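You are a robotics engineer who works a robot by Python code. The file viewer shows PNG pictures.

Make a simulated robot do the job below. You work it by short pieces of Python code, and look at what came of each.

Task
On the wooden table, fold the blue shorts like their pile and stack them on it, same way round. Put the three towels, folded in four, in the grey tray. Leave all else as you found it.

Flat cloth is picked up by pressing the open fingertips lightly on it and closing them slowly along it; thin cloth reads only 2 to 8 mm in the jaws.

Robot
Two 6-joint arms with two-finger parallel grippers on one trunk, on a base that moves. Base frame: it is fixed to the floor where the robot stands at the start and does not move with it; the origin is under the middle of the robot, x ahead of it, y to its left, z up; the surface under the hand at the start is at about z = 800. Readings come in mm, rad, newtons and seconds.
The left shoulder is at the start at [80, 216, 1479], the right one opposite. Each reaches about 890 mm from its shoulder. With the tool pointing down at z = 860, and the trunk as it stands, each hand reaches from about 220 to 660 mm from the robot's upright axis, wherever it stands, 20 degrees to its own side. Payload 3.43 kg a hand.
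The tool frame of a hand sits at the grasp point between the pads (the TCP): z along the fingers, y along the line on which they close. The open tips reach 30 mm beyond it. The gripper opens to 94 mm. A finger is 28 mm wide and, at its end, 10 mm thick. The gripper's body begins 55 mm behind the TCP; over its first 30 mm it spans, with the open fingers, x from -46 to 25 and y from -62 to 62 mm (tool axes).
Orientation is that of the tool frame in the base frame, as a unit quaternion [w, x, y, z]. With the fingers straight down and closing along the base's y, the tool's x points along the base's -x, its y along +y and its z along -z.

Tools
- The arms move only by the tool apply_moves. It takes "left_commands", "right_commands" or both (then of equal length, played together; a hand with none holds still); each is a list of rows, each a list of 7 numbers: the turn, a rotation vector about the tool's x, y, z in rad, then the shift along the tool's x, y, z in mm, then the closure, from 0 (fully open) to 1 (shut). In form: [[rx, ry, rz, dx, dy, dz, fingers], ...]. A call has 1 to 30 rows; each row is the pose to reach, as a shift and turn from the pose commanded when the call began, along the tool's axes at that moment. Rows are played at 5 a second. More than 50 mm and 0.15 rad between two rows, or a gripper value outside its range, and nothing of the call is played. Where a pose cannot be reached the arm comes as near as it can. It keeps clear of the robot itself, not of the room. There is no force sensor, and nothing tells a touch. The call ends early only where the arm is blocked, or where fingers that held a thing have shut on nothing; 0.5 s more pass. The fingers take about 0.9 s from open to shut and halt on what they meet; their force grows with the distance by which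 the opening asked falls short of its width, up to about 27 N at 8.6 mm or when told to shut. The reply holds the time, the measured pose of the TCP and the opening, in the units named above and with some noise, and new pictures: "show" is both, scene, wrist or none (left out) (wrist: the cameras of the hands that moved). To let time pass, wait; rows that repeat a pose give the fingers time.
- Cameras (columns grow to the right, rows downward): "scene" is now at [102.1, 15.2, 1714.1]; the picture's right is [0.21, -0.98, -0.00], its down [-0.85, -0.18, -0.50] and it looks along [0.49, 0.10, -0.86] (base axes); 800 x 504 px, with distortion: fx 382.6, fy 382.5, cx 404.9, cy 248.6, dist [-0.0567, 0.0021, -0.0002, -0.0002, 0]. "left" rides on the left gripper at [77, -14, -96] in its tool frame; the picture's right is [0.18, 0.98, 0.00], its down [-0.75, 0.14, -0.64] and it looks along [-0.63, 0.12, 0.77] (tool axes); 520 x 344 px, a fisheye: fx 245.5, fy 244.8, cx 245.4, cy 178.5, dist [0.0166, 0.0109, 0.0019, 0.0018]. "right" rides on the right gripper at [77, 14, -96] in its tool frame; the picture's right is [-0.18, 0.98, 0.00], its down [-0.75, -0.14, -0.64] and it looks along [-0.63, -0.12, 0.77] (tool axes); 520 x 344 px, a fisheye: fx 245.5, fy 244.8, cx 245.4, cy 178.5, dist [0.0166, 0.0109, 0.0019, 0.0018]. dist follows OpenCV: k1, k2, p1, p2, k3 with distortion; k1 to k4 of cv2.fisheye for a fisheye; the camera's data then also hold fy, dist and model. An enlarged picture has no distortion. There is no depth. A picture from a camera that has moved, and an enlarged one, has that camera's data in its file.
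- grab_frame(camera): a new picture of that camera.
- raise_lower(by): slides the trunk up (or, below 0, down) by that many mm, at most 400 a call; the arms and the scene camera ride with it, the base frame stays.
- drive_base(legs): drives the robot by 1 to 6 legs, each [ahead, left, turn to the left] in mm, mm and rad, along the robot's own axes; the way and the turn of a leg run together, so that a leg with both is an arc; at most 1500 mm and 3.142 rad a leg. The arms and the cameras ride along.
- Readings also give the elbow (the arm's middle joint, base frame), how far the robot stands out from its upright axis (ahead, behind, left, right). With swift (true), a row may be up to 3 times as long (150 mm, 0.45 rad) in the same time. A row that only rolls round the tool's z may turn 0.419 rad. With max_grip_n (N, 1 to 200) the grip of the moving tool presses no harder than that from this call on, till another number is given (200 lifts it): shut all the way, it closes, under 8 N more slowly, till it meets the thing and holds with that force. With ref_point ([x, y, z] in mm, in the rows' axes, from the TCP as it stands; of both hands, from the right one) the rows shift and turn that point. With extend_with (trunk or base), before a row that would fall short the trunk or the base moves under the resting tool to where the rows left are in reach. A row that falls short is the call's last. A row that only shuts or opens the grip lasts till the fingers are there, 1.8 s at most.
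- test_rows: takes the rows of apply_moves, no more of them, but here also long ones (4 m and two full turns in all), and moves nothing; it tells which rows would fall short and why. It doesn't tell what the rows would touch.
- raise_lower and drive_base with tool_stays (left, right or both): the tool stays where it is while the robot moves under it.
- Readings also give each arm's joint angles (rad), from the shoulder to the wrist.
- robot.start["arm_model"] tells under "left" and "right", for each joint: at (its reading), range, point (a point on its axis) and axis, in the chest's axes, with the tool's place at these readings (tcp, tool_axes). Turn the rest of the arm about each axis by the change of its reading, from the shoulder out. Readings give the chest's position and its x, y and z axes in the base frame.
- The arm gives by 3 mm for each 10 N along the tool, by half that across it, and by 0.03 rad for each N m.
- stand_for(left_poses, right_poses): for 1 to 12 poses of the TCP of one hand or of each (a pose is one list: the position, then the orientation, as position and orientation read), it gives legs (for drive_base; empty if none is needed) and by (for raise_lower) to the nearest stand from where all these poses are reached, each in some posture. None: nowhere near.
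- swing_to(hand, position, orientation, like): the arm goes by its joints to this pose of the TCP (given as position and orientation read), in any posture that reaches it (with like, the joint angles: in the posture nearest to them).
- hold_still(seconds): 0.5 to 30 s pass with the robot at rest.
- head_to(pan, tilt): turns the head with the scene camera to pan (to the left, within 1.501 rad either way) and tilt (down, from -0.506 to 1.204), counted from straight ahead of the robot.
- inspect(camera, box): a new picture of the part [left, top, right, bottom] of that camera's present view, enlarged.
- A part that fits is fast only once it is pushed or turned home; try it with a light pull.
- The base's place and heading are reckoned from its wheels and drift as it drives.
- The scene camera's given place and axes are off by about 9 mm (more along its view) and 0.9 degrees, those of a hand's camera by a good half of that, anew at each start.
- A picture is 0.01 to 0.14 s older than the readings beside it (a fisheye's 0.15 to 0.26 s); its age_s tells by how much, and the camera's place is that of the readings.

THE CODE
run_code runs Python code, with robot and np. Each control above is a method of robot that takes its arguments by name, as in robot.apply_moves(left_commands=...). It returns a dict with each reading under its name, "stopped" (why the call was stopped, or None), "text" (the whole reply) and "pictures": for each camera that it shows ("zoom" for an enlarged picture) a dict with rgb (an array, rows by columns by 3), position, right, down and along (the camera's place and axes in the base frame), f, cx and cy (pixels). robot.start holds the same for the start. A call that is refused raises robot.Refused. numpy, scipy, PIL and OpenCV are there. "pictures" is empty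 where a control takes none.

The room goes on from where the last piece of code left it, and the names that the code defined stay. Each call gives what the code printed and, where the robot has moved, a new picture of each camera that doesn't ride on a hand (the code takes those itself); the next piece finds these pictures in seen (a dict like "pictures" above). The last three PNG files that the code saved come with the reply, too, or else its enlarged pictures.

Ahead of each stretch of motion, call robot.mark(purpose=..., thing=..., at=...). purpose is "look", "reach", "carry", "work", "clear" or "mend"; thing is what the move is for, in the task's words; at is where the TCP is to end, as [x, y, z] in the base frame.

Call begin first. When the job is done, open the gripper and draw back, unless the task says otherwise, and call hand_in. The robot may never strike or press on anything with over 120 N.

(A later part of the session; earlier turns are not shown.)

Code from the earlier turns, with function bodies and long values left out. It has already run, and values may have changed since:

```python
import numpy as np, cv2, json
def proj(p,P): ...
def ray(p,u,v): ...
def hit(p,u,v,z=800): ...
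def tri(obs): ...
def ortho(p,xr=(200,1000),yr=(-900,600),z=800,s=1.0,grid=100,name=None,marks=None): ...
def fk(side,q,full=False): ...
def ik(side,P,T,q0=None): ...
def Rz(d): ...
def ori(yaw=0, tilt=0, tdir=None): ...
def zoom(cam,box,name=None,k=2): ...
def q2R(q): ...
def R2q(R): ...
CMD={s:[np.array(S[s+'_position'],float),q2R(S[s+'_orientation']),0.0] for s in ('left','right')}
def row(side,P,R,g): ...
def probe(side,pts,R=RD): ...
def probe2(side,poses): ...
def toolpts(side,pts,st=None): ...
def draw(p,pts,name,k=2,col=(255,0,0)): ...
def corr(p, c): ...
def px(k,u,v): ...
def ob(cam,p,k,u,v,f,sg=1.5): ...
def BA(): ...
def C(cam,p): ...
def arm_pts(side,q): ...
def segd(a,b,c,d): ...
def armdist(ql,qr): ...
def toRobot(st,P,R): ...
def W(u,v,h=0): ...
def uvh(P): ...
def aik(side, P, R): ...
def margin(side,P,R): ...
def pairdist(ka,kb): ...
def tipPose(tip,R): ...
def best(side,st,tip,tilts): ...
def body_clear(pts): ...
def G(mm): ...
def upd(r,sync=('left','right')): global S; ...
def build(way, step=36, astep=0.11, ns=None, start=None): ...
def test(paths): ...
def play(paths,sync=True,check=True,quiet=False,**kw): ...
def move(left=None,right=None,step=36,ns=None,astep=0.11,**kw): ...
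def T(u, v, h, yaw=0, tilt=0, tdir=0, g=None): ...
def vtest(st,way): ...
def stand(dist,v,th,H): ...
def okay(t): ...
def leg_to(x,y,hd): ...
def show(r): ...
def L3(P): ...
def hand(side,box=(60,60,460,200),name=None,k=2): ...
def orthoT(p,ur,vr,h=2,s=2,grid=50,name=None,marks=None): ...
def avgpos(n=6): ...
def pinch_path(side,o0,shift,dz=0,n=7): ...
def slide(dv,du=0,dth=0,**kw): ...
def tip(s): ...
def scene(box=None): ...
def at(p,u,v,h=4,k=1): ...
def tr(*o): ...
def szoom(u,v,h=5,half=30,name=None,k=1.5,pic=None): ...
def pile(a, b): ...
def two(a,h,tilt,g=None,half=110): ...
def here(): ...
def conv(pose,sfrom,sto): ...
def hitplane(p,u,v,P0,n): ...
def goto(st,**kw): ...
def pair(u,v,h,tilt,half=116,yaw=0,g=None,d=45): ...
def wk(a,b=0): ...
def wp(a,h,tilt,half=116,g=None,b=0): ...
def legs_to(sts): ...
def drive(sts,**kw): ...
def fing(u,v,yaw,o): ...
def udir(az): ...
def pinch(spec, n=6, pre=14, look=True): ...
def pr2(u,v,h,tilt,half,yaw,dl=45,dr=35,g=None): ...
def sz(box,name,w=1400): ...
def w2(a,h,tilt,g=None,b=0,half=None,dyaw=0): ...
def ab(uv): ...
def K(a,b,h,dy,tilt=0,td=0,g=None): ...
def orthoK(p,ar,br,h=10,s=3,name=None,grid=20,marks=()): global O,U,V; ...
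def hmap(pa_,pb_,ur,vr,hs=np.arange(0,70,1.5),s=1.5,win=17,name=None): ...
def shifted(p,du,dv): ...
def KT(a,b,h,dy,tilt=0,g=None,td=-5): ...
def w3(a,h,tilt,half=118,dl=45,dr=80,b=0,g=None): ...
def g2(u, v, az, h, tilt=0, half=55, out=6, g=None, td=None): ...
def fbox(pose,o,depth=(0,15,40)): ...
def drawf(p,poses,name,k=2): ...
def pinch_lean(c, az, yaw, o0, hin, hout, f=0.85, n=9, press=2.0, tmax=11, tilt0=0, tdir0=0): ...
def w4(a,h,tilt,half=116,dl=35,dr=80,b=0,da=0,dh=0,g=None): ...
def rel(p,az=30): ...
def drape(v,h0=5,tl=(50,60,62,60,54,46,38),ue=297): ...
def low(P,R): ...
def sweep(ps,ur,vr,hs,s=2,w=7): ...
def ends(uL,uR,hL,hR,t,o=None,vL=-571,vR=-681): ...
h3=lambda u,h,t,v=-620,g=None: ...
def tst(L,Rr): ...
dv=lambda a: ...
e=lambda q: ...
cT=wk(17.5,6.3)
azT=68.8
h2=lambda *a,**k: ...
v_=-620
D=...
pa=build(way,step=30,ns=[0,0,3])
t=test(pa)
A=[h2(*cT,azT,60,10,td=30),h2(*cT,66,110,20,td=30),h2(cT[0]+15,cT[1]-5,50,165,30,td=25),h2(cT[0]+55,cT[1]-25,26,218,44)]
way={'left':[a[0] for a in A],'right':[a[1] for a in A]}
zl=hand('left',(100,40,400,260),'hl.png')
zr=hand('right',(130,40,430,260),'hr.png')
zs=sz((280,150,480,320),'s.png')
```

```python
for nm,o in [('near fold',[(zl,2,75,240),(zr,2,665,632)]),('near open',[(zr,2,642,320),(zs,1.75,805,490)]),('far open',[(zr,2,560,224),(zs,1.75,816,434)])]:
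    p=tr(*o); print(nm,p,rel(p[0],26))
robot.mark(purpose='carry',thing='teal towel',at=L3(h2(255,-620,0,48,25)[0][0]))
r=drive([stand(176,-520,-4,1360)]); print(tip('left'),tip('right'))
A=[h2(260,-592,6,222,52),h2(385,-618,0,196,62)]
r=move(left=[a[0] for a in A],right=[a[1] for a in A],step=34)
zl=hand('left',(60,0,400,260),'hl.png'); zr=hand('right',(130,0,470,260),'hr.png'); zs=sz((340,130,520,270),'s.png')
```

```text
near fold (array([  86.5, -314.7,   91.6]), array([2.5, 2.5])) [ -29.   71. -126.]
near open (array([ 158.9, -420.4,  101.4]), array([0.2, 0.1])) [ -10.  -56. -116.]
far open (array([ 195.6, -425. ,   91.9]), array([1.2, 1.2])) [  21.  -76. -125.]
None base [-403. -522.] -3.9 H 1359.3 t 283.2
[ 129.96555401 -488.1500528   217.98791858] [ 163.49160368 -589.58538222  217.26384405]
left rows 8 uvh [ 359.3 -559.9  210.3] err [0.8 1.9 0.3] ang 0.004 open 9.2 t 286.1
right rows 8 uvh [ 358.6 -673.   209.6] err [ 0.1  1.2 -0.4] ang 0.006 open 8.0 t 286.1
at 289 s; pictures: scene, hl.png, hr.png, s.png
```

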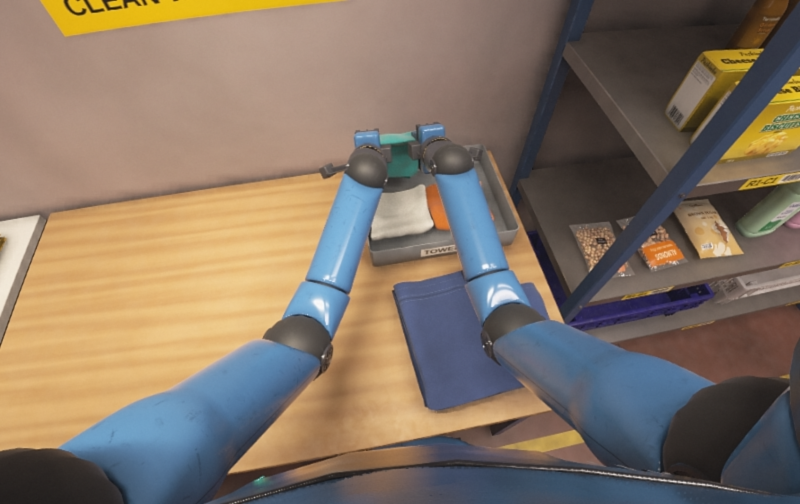

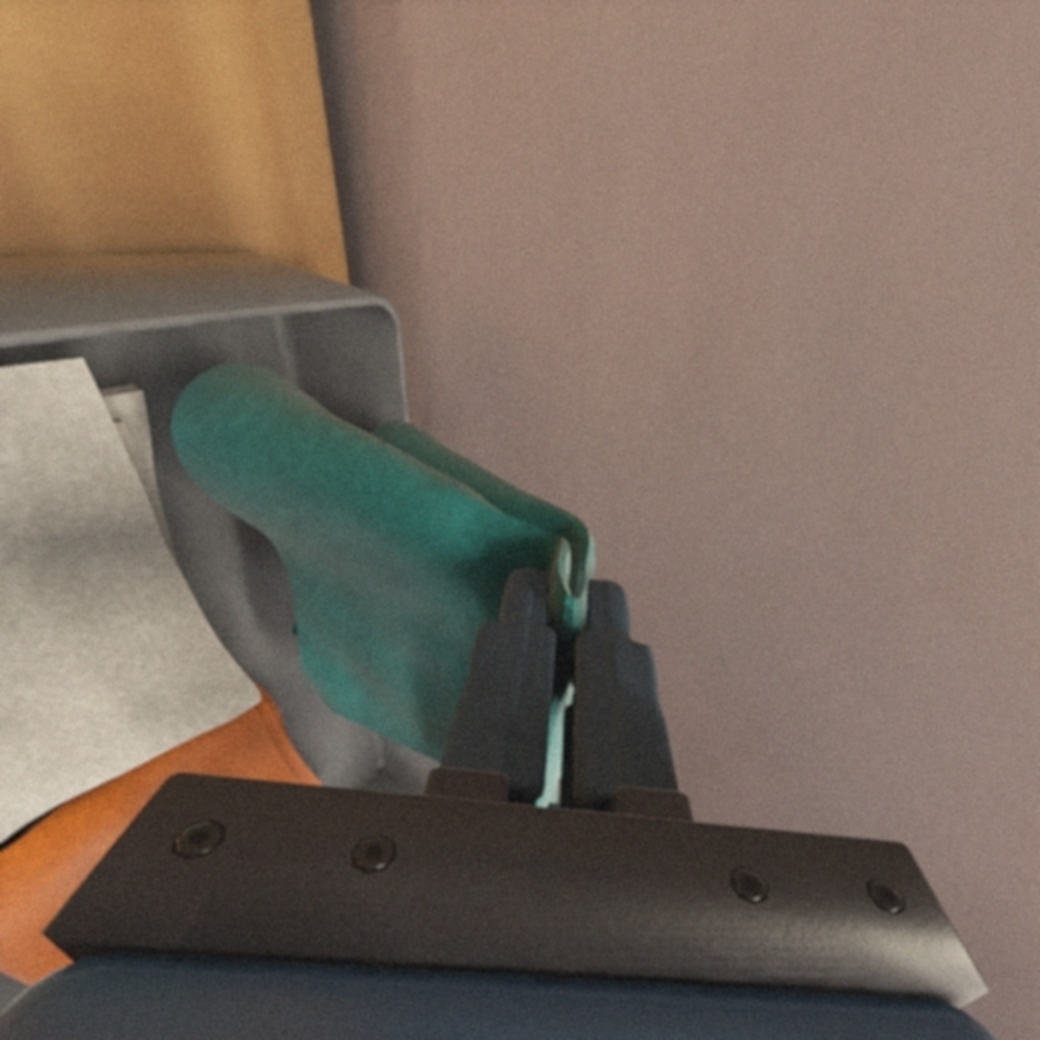

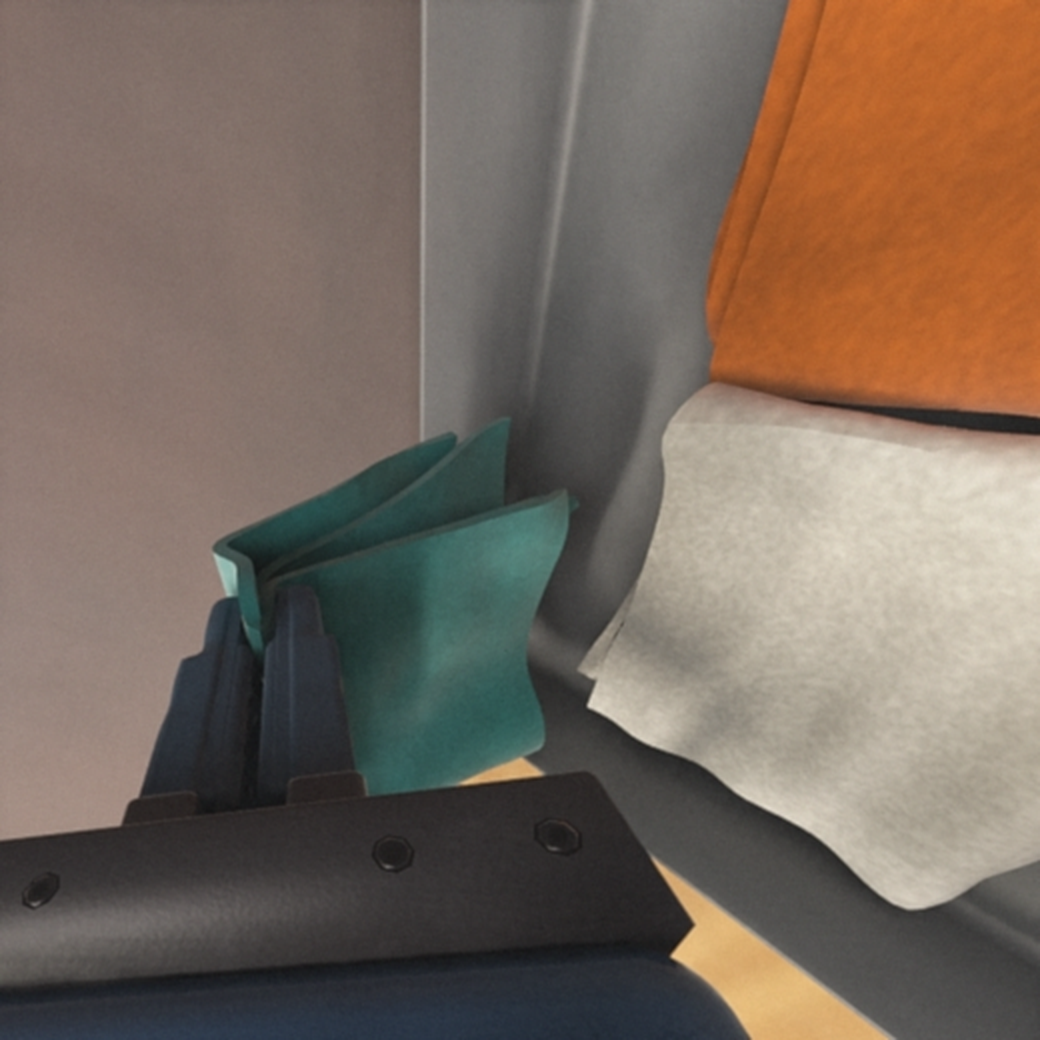

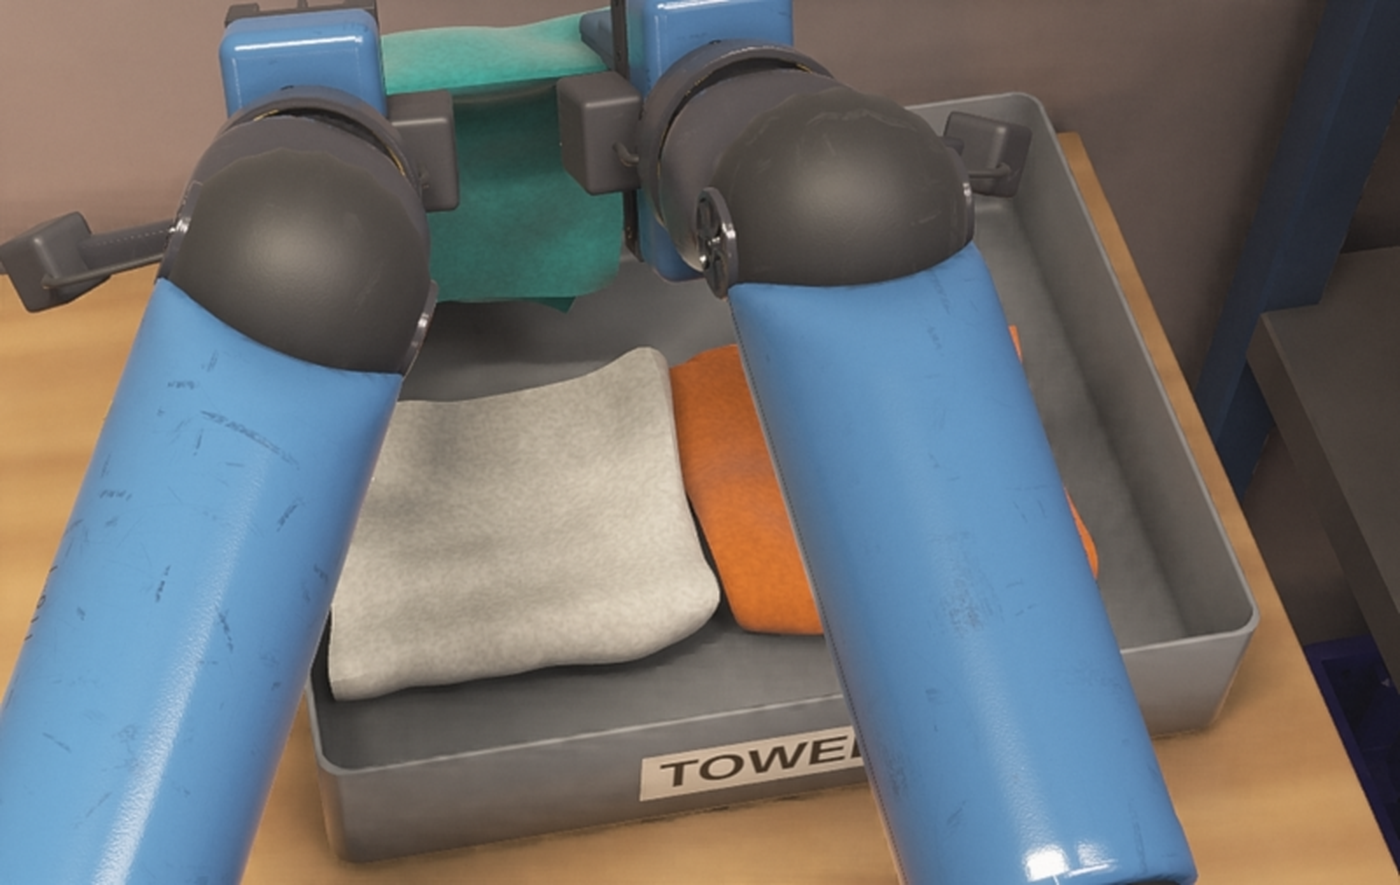

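```python
for nm,o in [('near fold',[(zl,2,185,410),(zr,2,543,745)]),('near open',[(zr,2,567,492),(zs,1.75,618,265),(zl,2,335,712)]),('tip',[(zr,2,579,505),(zs,1.75,567,312),(zl,2,292,632)]),('w far-left',[(zl,2,83,358),(zr,2,588,708)]),('w far-right',[(zl,2,261,696),(zr,2,690,405),(zs,1.75,650,348)]),('w near-left',[(zr,2,912,910),(zs,1.75,338,698)])]:
    p=tr(*o); print(nm,p,rel(p[0],0))
print(at(zs,718,595,15,1.75),at(zs,330,770,70,1.75),at(zs,1258,620,70,1.75),at(zl,395,310,70,2))
for h in (75,90): print(rel(at(zl,395,420,h,2),0),rel(at(zr,505,418,h,2),0))
```

```text
near fold (array([ 367.4, -542.3,   72.4]), array([2.7, 2.7])) [ -18.   74. -123.]
near open (array([ 379.5, -674.3,   84.1]), array([3. , 1.6, 3. ])) [  -6.  -58. -112.]
tip (array([ 393.9, -653.8,   47.6]), array([0.6, 2.2, 1.8])) [   9.  -37. -148.]
w far-left (array([ 369.2, -540.2,   31.4]), array([0.4, 0.4])) [ -16.   76. -164.]
w far-right (array([ 373.5, -688. ,   38.2]), array([2. , 2.1, 1.6])) [ -12.  -71. -158.]
w near-left (array([ 234. , -533.1,   20.6]), array([4.3, 4.3])) [-151.   83. -175.]
[ 258. -694.   15.] [ 165. -529.   70.] [ 174. -880.   70.] [ 459. -524.   70.]
[  64.   57. -121.] [  29.  -74. -121.]
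[  49.   65. -106.] [  15.  -80. -106.]
at 289 s; pictures: none, as the robot has not moved
```

```python
v_=-615
A=[h2(398,v_,0,172,66),h2(388,v_,0,154,66),h2(362,v_,0,142,62),h2(324,v_,0,118,52),h2(290,v_,0,88,42)]
way={'left':[a[0] for a in A],'right':[a[1] for a in A]}
robot.mark(purpose='carry',thing='teal towel',at=L3(h2(252,v_,0,50,26)[0][0]))
r=move(**way,step=18)
zl=hand('left',(80,40,380,260),'hl.png'); zr=hand('right',(130,40,430,260),'hr.png'); zs=sz((340,140,500,250),'s.png')
```

```text
left rows 12 uvh [ 270.1 -559.8  110. ] err [-0.  -0.9 -0.2] ang 0.009 open 9.2 t 292.5
right rows 12 uvh [ 270.3 -671.9  110.4] err [ 0.2 -0.8  0.2] ang 0.007 open 7.8 t 292.5
at 293 s; pictures: scene, hl.png, hr.png, s.png
```

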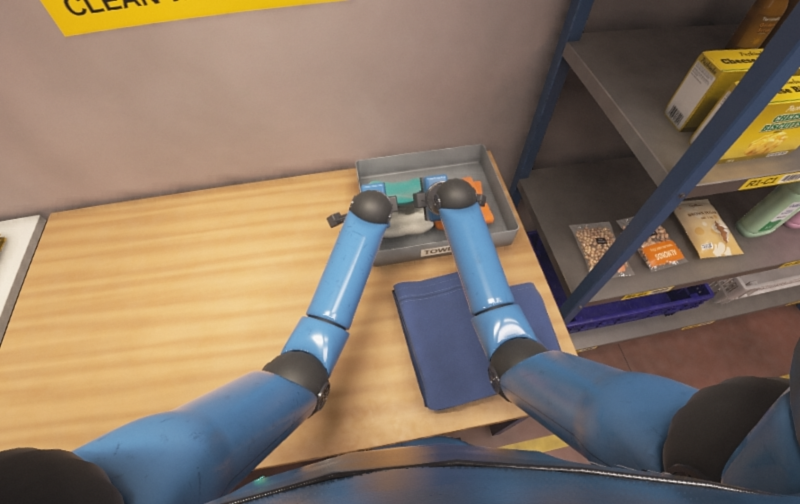

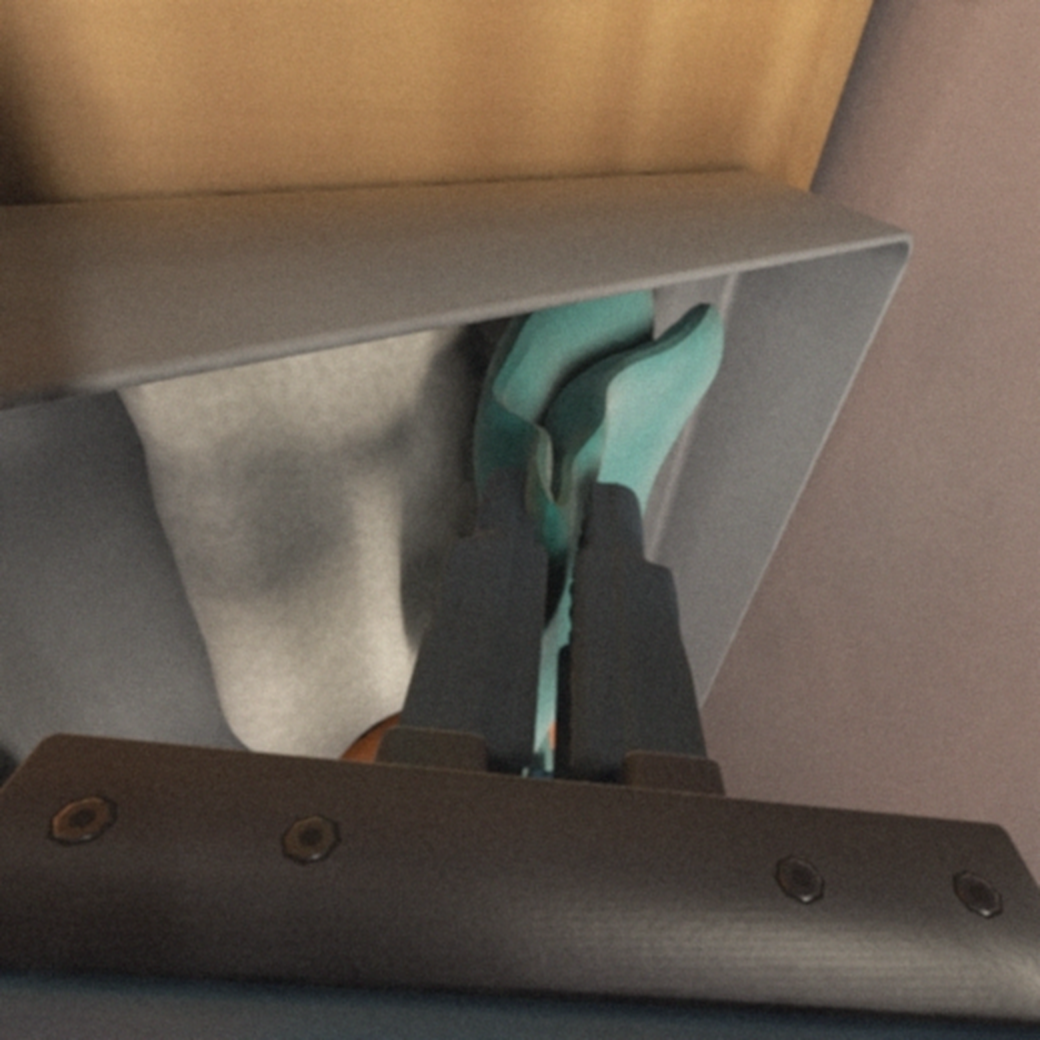

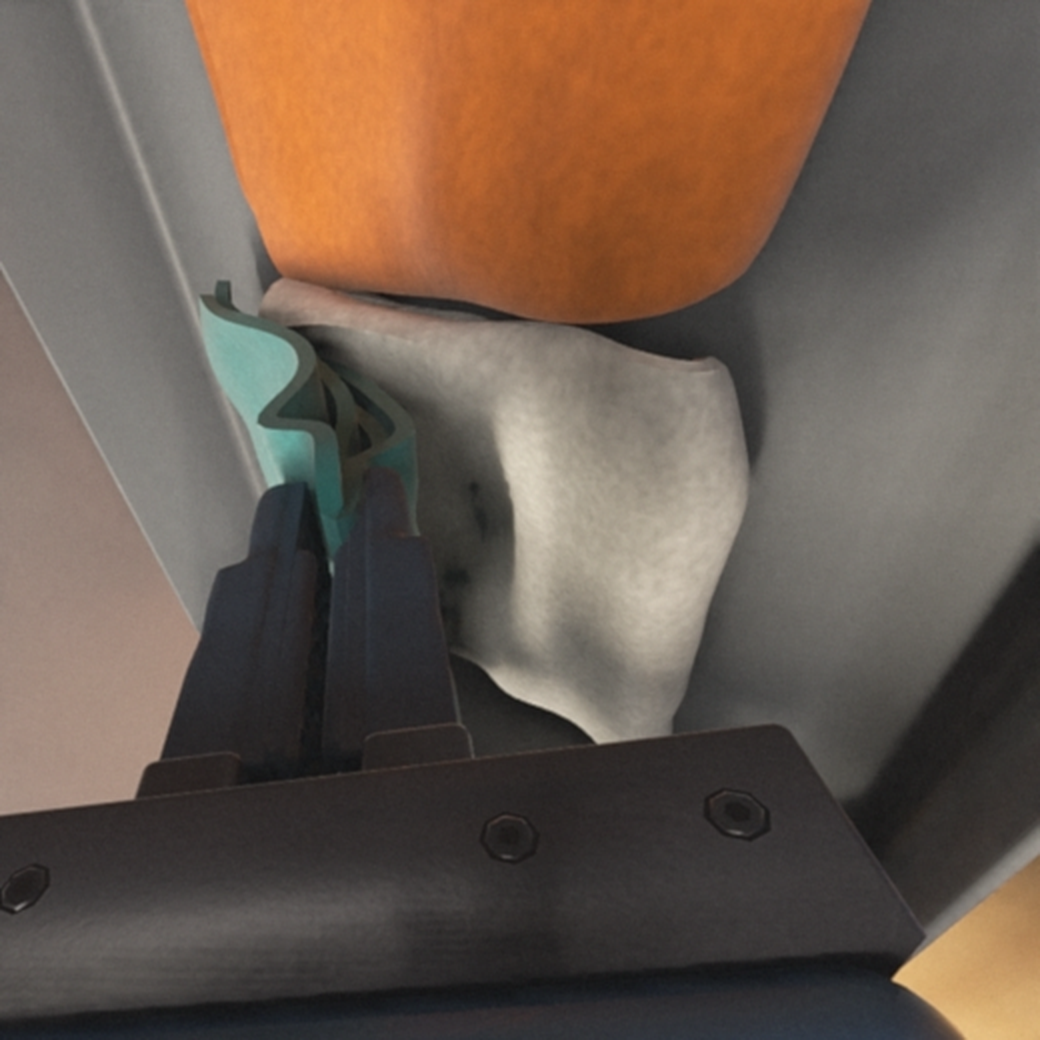

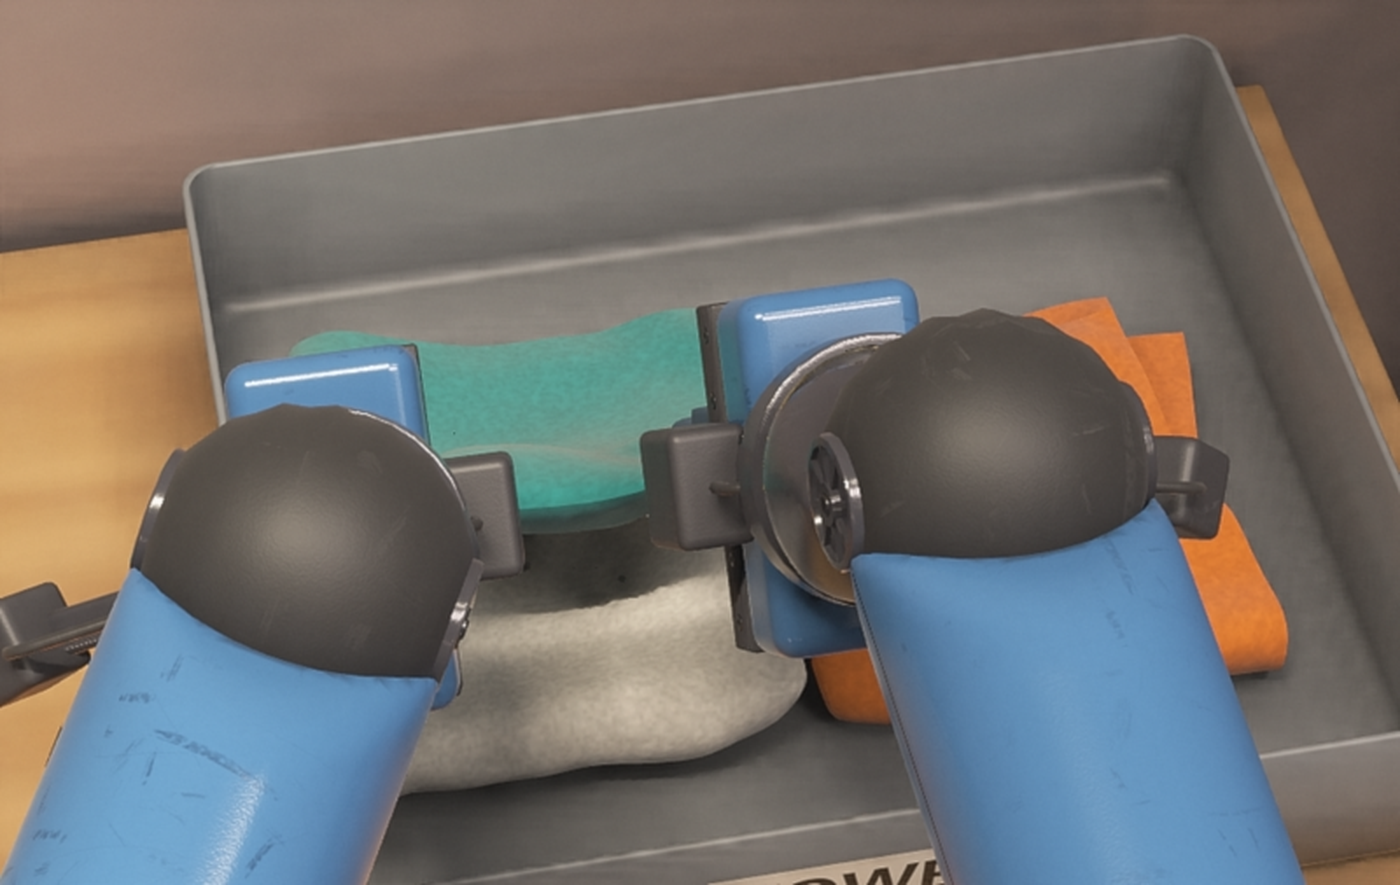

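```python
p=tr((zl,2,712,305),(zs,1.75,315,337)); print(p)
for h in (35,45,55): print(h,at(zs,530,346,h,1.75),at(zr,201,297,h,2),at(zl,652,292,h,2),at(zr,220,281,h,2))
zr2=hand('right',(190,90,330,230),'hr.png'); zl2=hand('left',(160,90,320,220),'hl.png')
```

```text
(array([ 424.5, -556.6,   17. ]), array([1., 1.]))
35 [ 393. -626.   35.] [ 395. -690.   35.] [ 366. -540.   35.] [ 382. -695.   35.]
45 [ 384. -625.   45.] [ 379. -695.   45.] [ 354. -535.   45.] [ 367. -700.   45.]
55 [ 375. -624.   55.] [ 364. -700.   55.] [ 342. -531.   55.] [ 353. -705.   55.]
at 293 s; pictures: hr.png, hl.png
```

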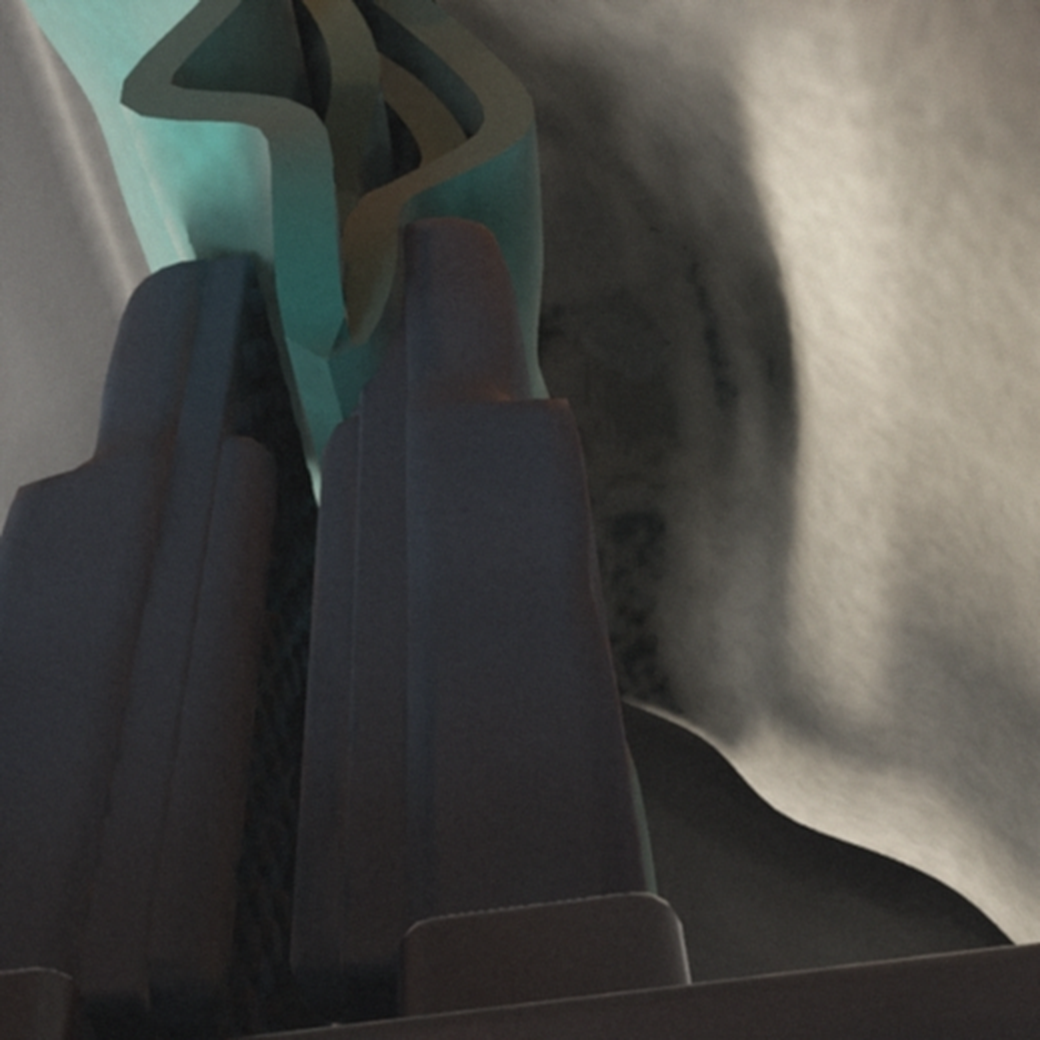

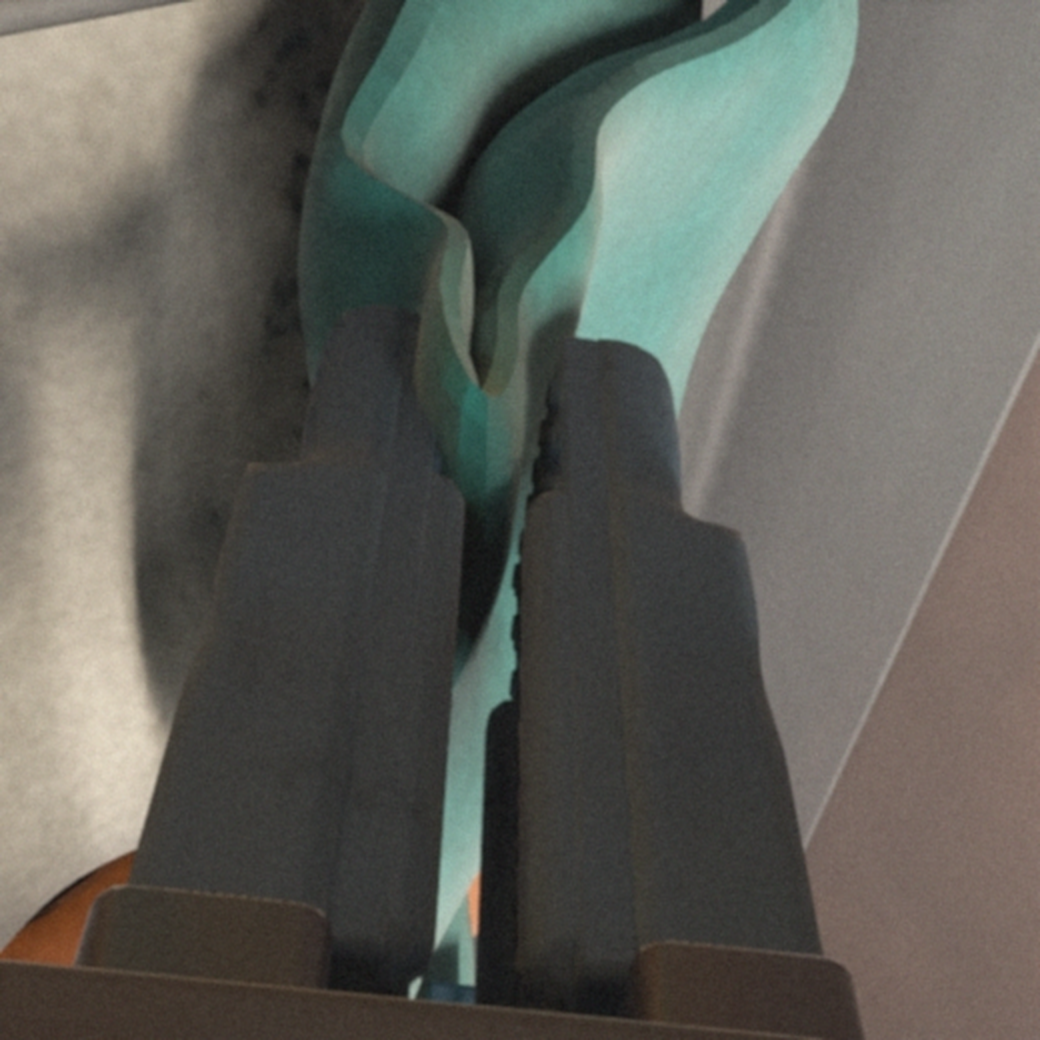

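```python
A=[h2(271,v_,0,68,33),h2(252,v_,0,50,23)]
r=move(left=[a[0] for a in A],right=[a[1] for a in A],step=16)
A=[h2(240,v_,0,54,22,g=G(58)),h2(234,v_,0,88,23,g=G(70)),g2(195,v_,0,140,32,half=95)]
robot.mark(purpose='clear',thing='teal towel',at=L3(A[-1][0][0]))
r=move(left=[a[0] for a in A],right=[a[1] for a in A],step=28,ns=[4,0,0])
zl=hand('left',(100,20,400,240),'hl.png'); zr=hand('right',(100,20,400,240),'hr.png'); zs=sz((340,140,500,260),'s.png')
```

```text
left rows 4 uvh [ 240.7 -558.6   76.2] err [ 0.4  0.3 -1.3] ang 0.004 open 9.2 t 294.4
right rows 4 uvh [ 240.2 -670.7   77.8] err [-0.1  0.4  0.3] ang 0.007 open 7.8 t 294.4
left rows 9 uvh [ 178.8 -517.3  165.8] err [-0.5 -0.4  0.5] ang 0.007 open 70.1 t 297.4
right rows 9 uvh [ 178.5 -713.2  164.8] err [-0.7 -0.  -0.5] ang 0.002 open 70.6 t 297.4
at 297 s; pictures: scene, hl.png, hr.png, s.png
```

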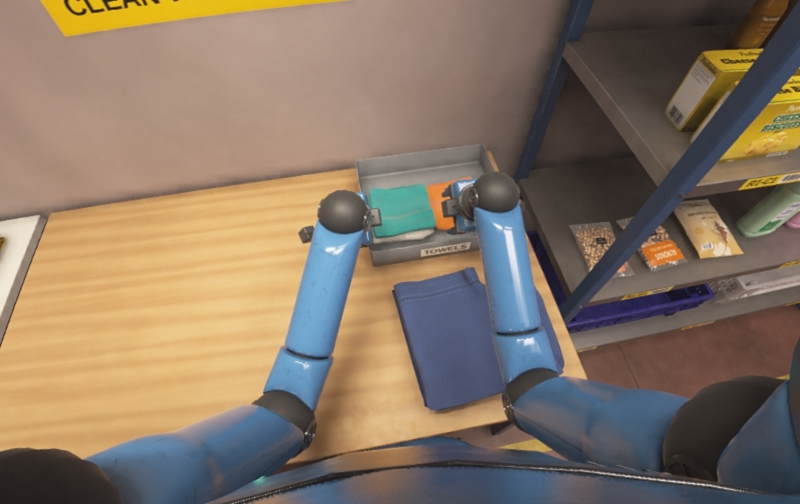

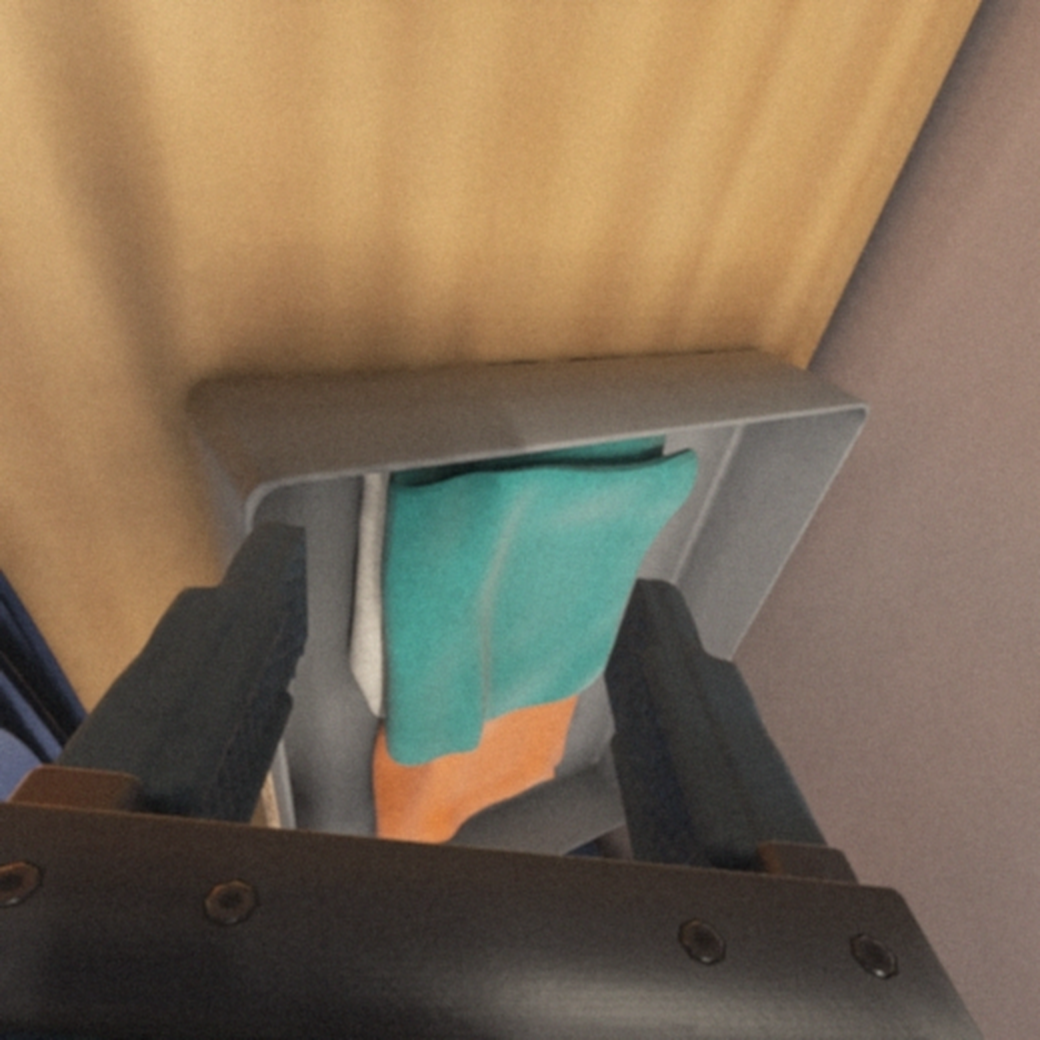

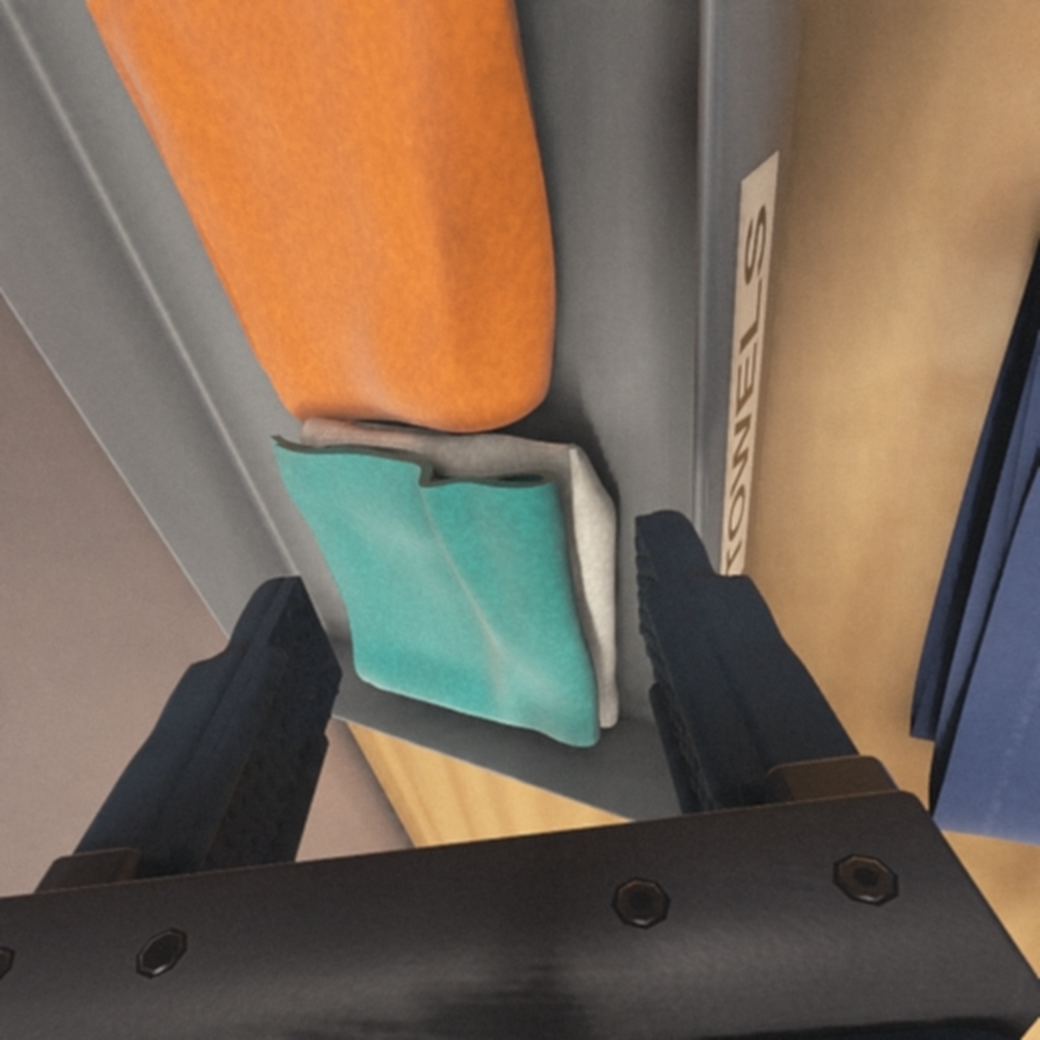

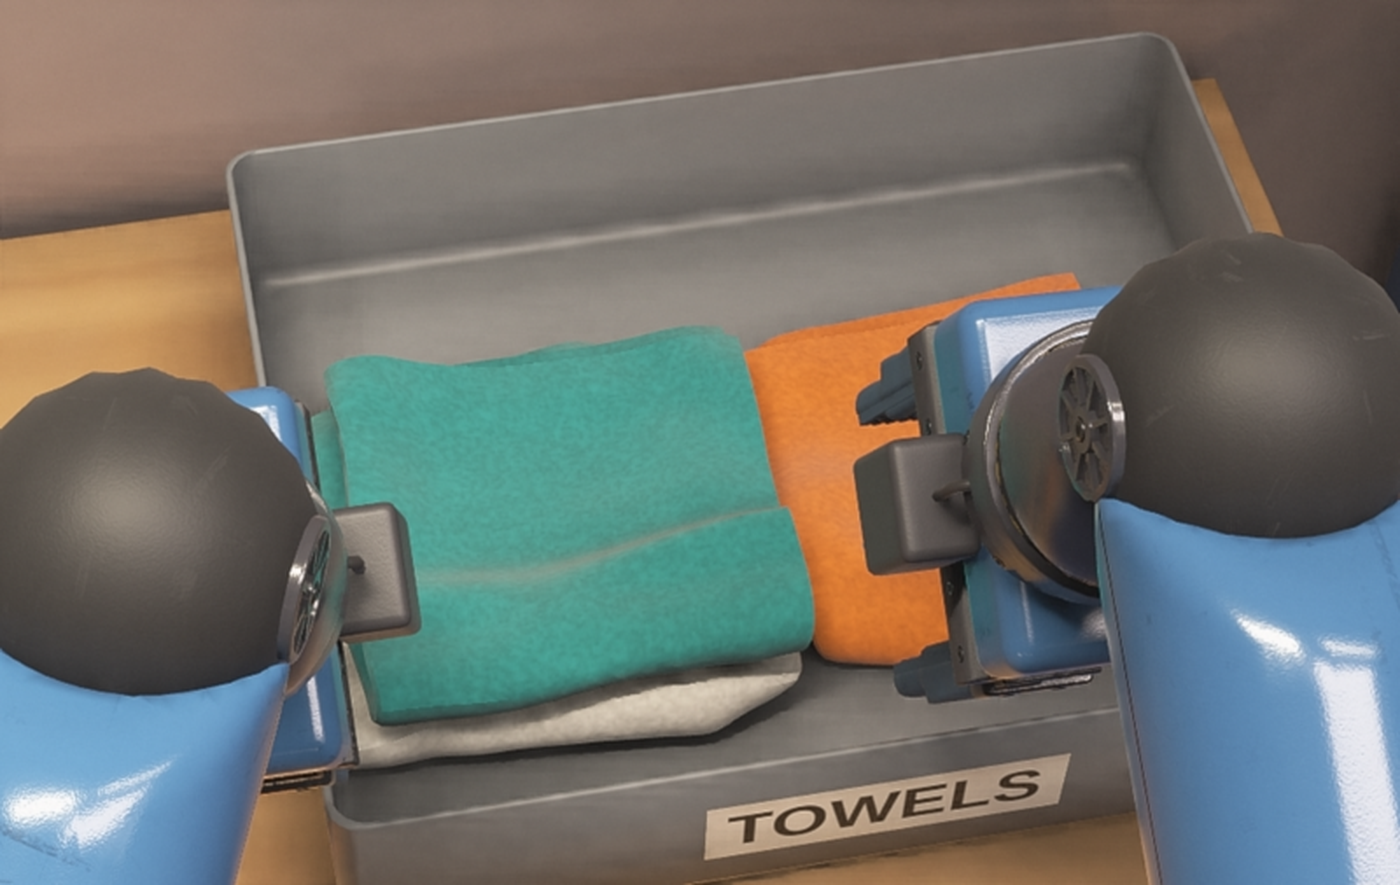

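```python
zr2=hand('right',(165,85,295,200),'hr.png'); zl2=hand('left',(190,95,320,200),'hl.png'); zs2=sz((365,175,450,245),'s.png')
for nm,o in [('far-right',[(zr,2,273,437),(zs,1.75,740,336)]),('step',[(zr,2,422,484),(zs,1.75,788,507),(zl,2,480,748)]),('near-right',[(zr,2,556,480),(zs,1.75,812,635),(zl,2,392,757)]),('near-left',[(zr,2,594,744),(zs,1.75,376,716),(zl,2,393,484)]),('far-left',[(zr,2,360,677),(zs,1.75,335,365),(zl,2,694,451)])]:
    print(nm,tr(*o))
```

```text
far-right (array([ 363.8, -693.5,   46.7]), array([1.5, 1.5]))
step (array([ 270.5, -691. ,   64.9]), array([0.6, 1.5, 2. ]))
near-right (array([ 224.5, -690.6,   52.4]), array([2.3, 0.4, 2.4]))
near-left (array([ 221.7, -544.7,   45.5]), array([1.3, 0.9, 0.4]))
far-left (array([ 372.7, -546.5,   49.4]), array([4.6, 2.6, 3.2]))
at 297 s; pictures: hr.png, hl.png, s.png
```

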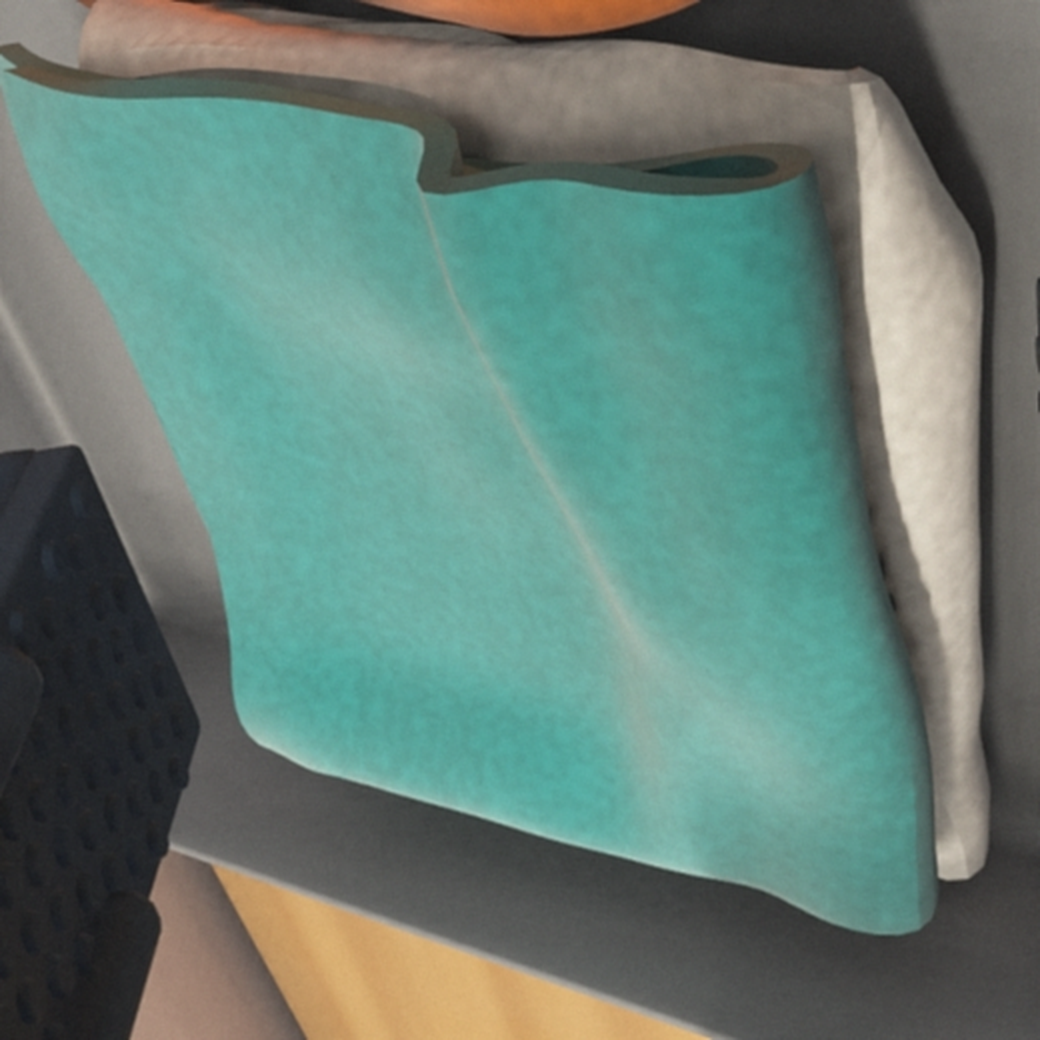

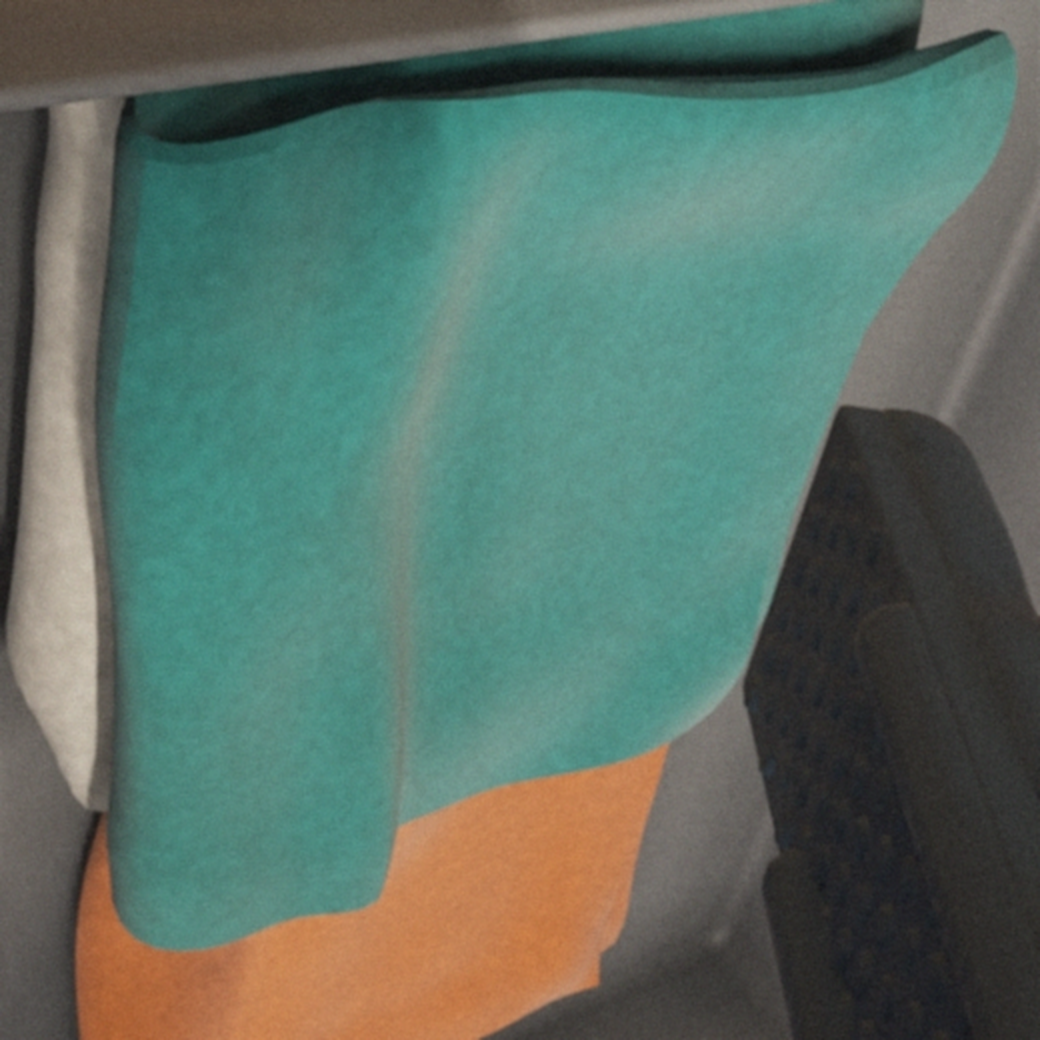

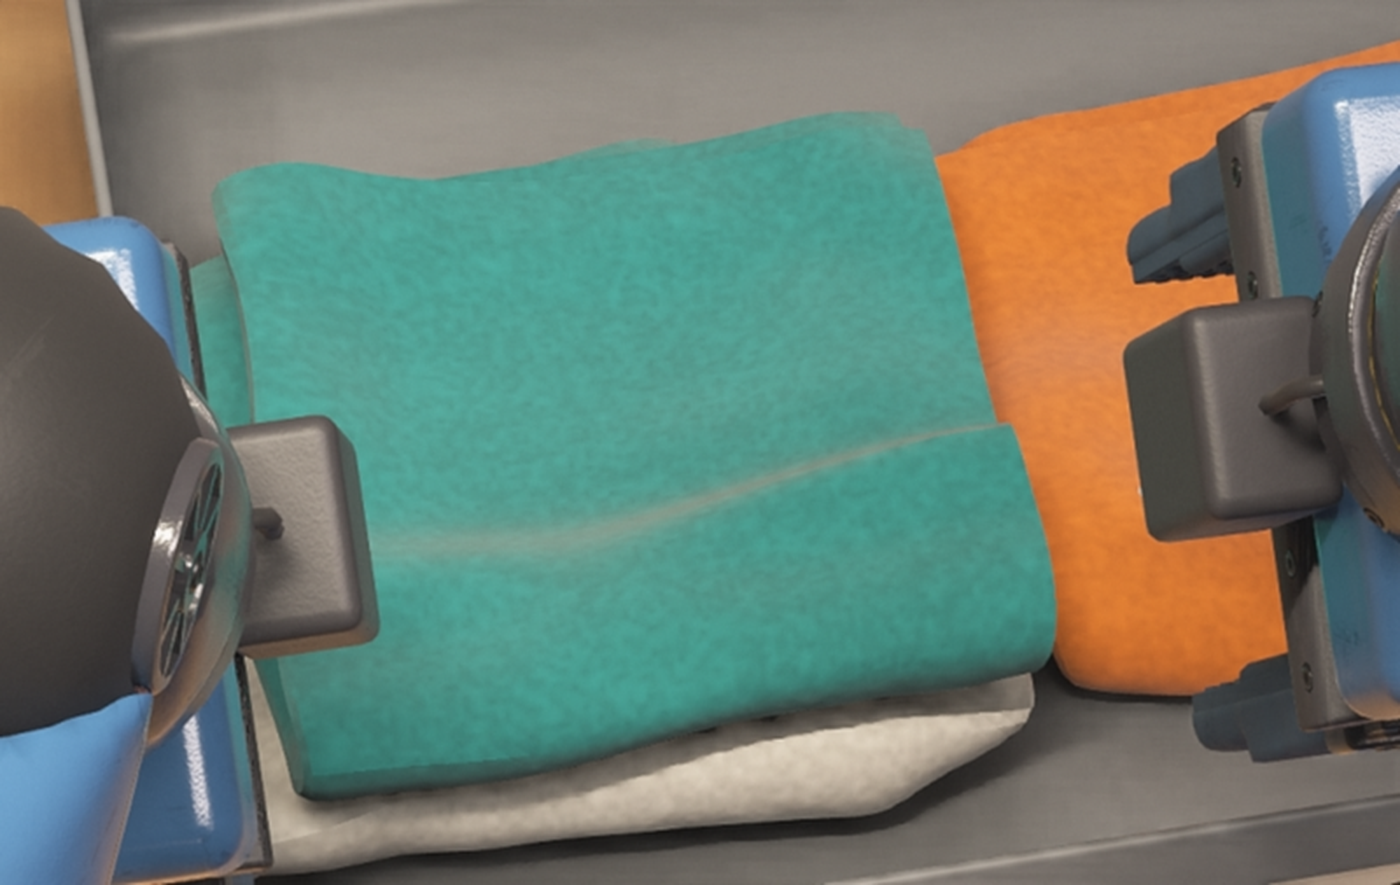

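```python
print('w near-right',tr((zr2,2,865,72),(zs2,1.75,1032,690),(zl2,2,90,808)))
print('w near mid',tr((zr2,2,980,260),(zs2,1.75,880,805),(zl2,2,10,660)))
print('w near-left',at(zr2,965,878,15,2),at(zs2,275,872,8,1.75))
for h in (25,30,38): print('w far-right',at(zr2,85,20,h,2))
for h in (15,25,35): print('teal bump',at(zs2,670,142,h,1.75),at(zs2,560,157,h,1.75),'lower-left',at(zs2,195,265,h,1.75),at(zl2,920,10,h,2))
z=sz((395,180,435,200),'s.png')
```

```text
w near-right (array([ 230.3, -689.5,   26.5]), array([2.4, 1.7, 0.7]))
w near mid (array([ 219.1, -657.7,   14.9]), array([0.5, 1.4, 1.2]))
w near-left [ 230. -522.   15.] [ 227. -537.    8.]
w far-right [ 371. -688.   25.]
w far-right [ 365. -690.   30.]
w far-right [ 355. -695.   38.]
teal bump [ 395. -644.   15.] [ 395. -619.   15.] lower-left [ 378. -538.   15.] [ 388. -557.   15.]
teal bump [ 387. -642.   25.] [ 386. -618.   25.] lower-left [ 369. -538.   25.] [ 376. -551.   25.]
teal bump [ 378. -641.   35.] [ 377. -617.   35.] lower-left [ 361. -538.   35.] [ 364. -546.   35.]
at 297 s; pictures: s.png
```

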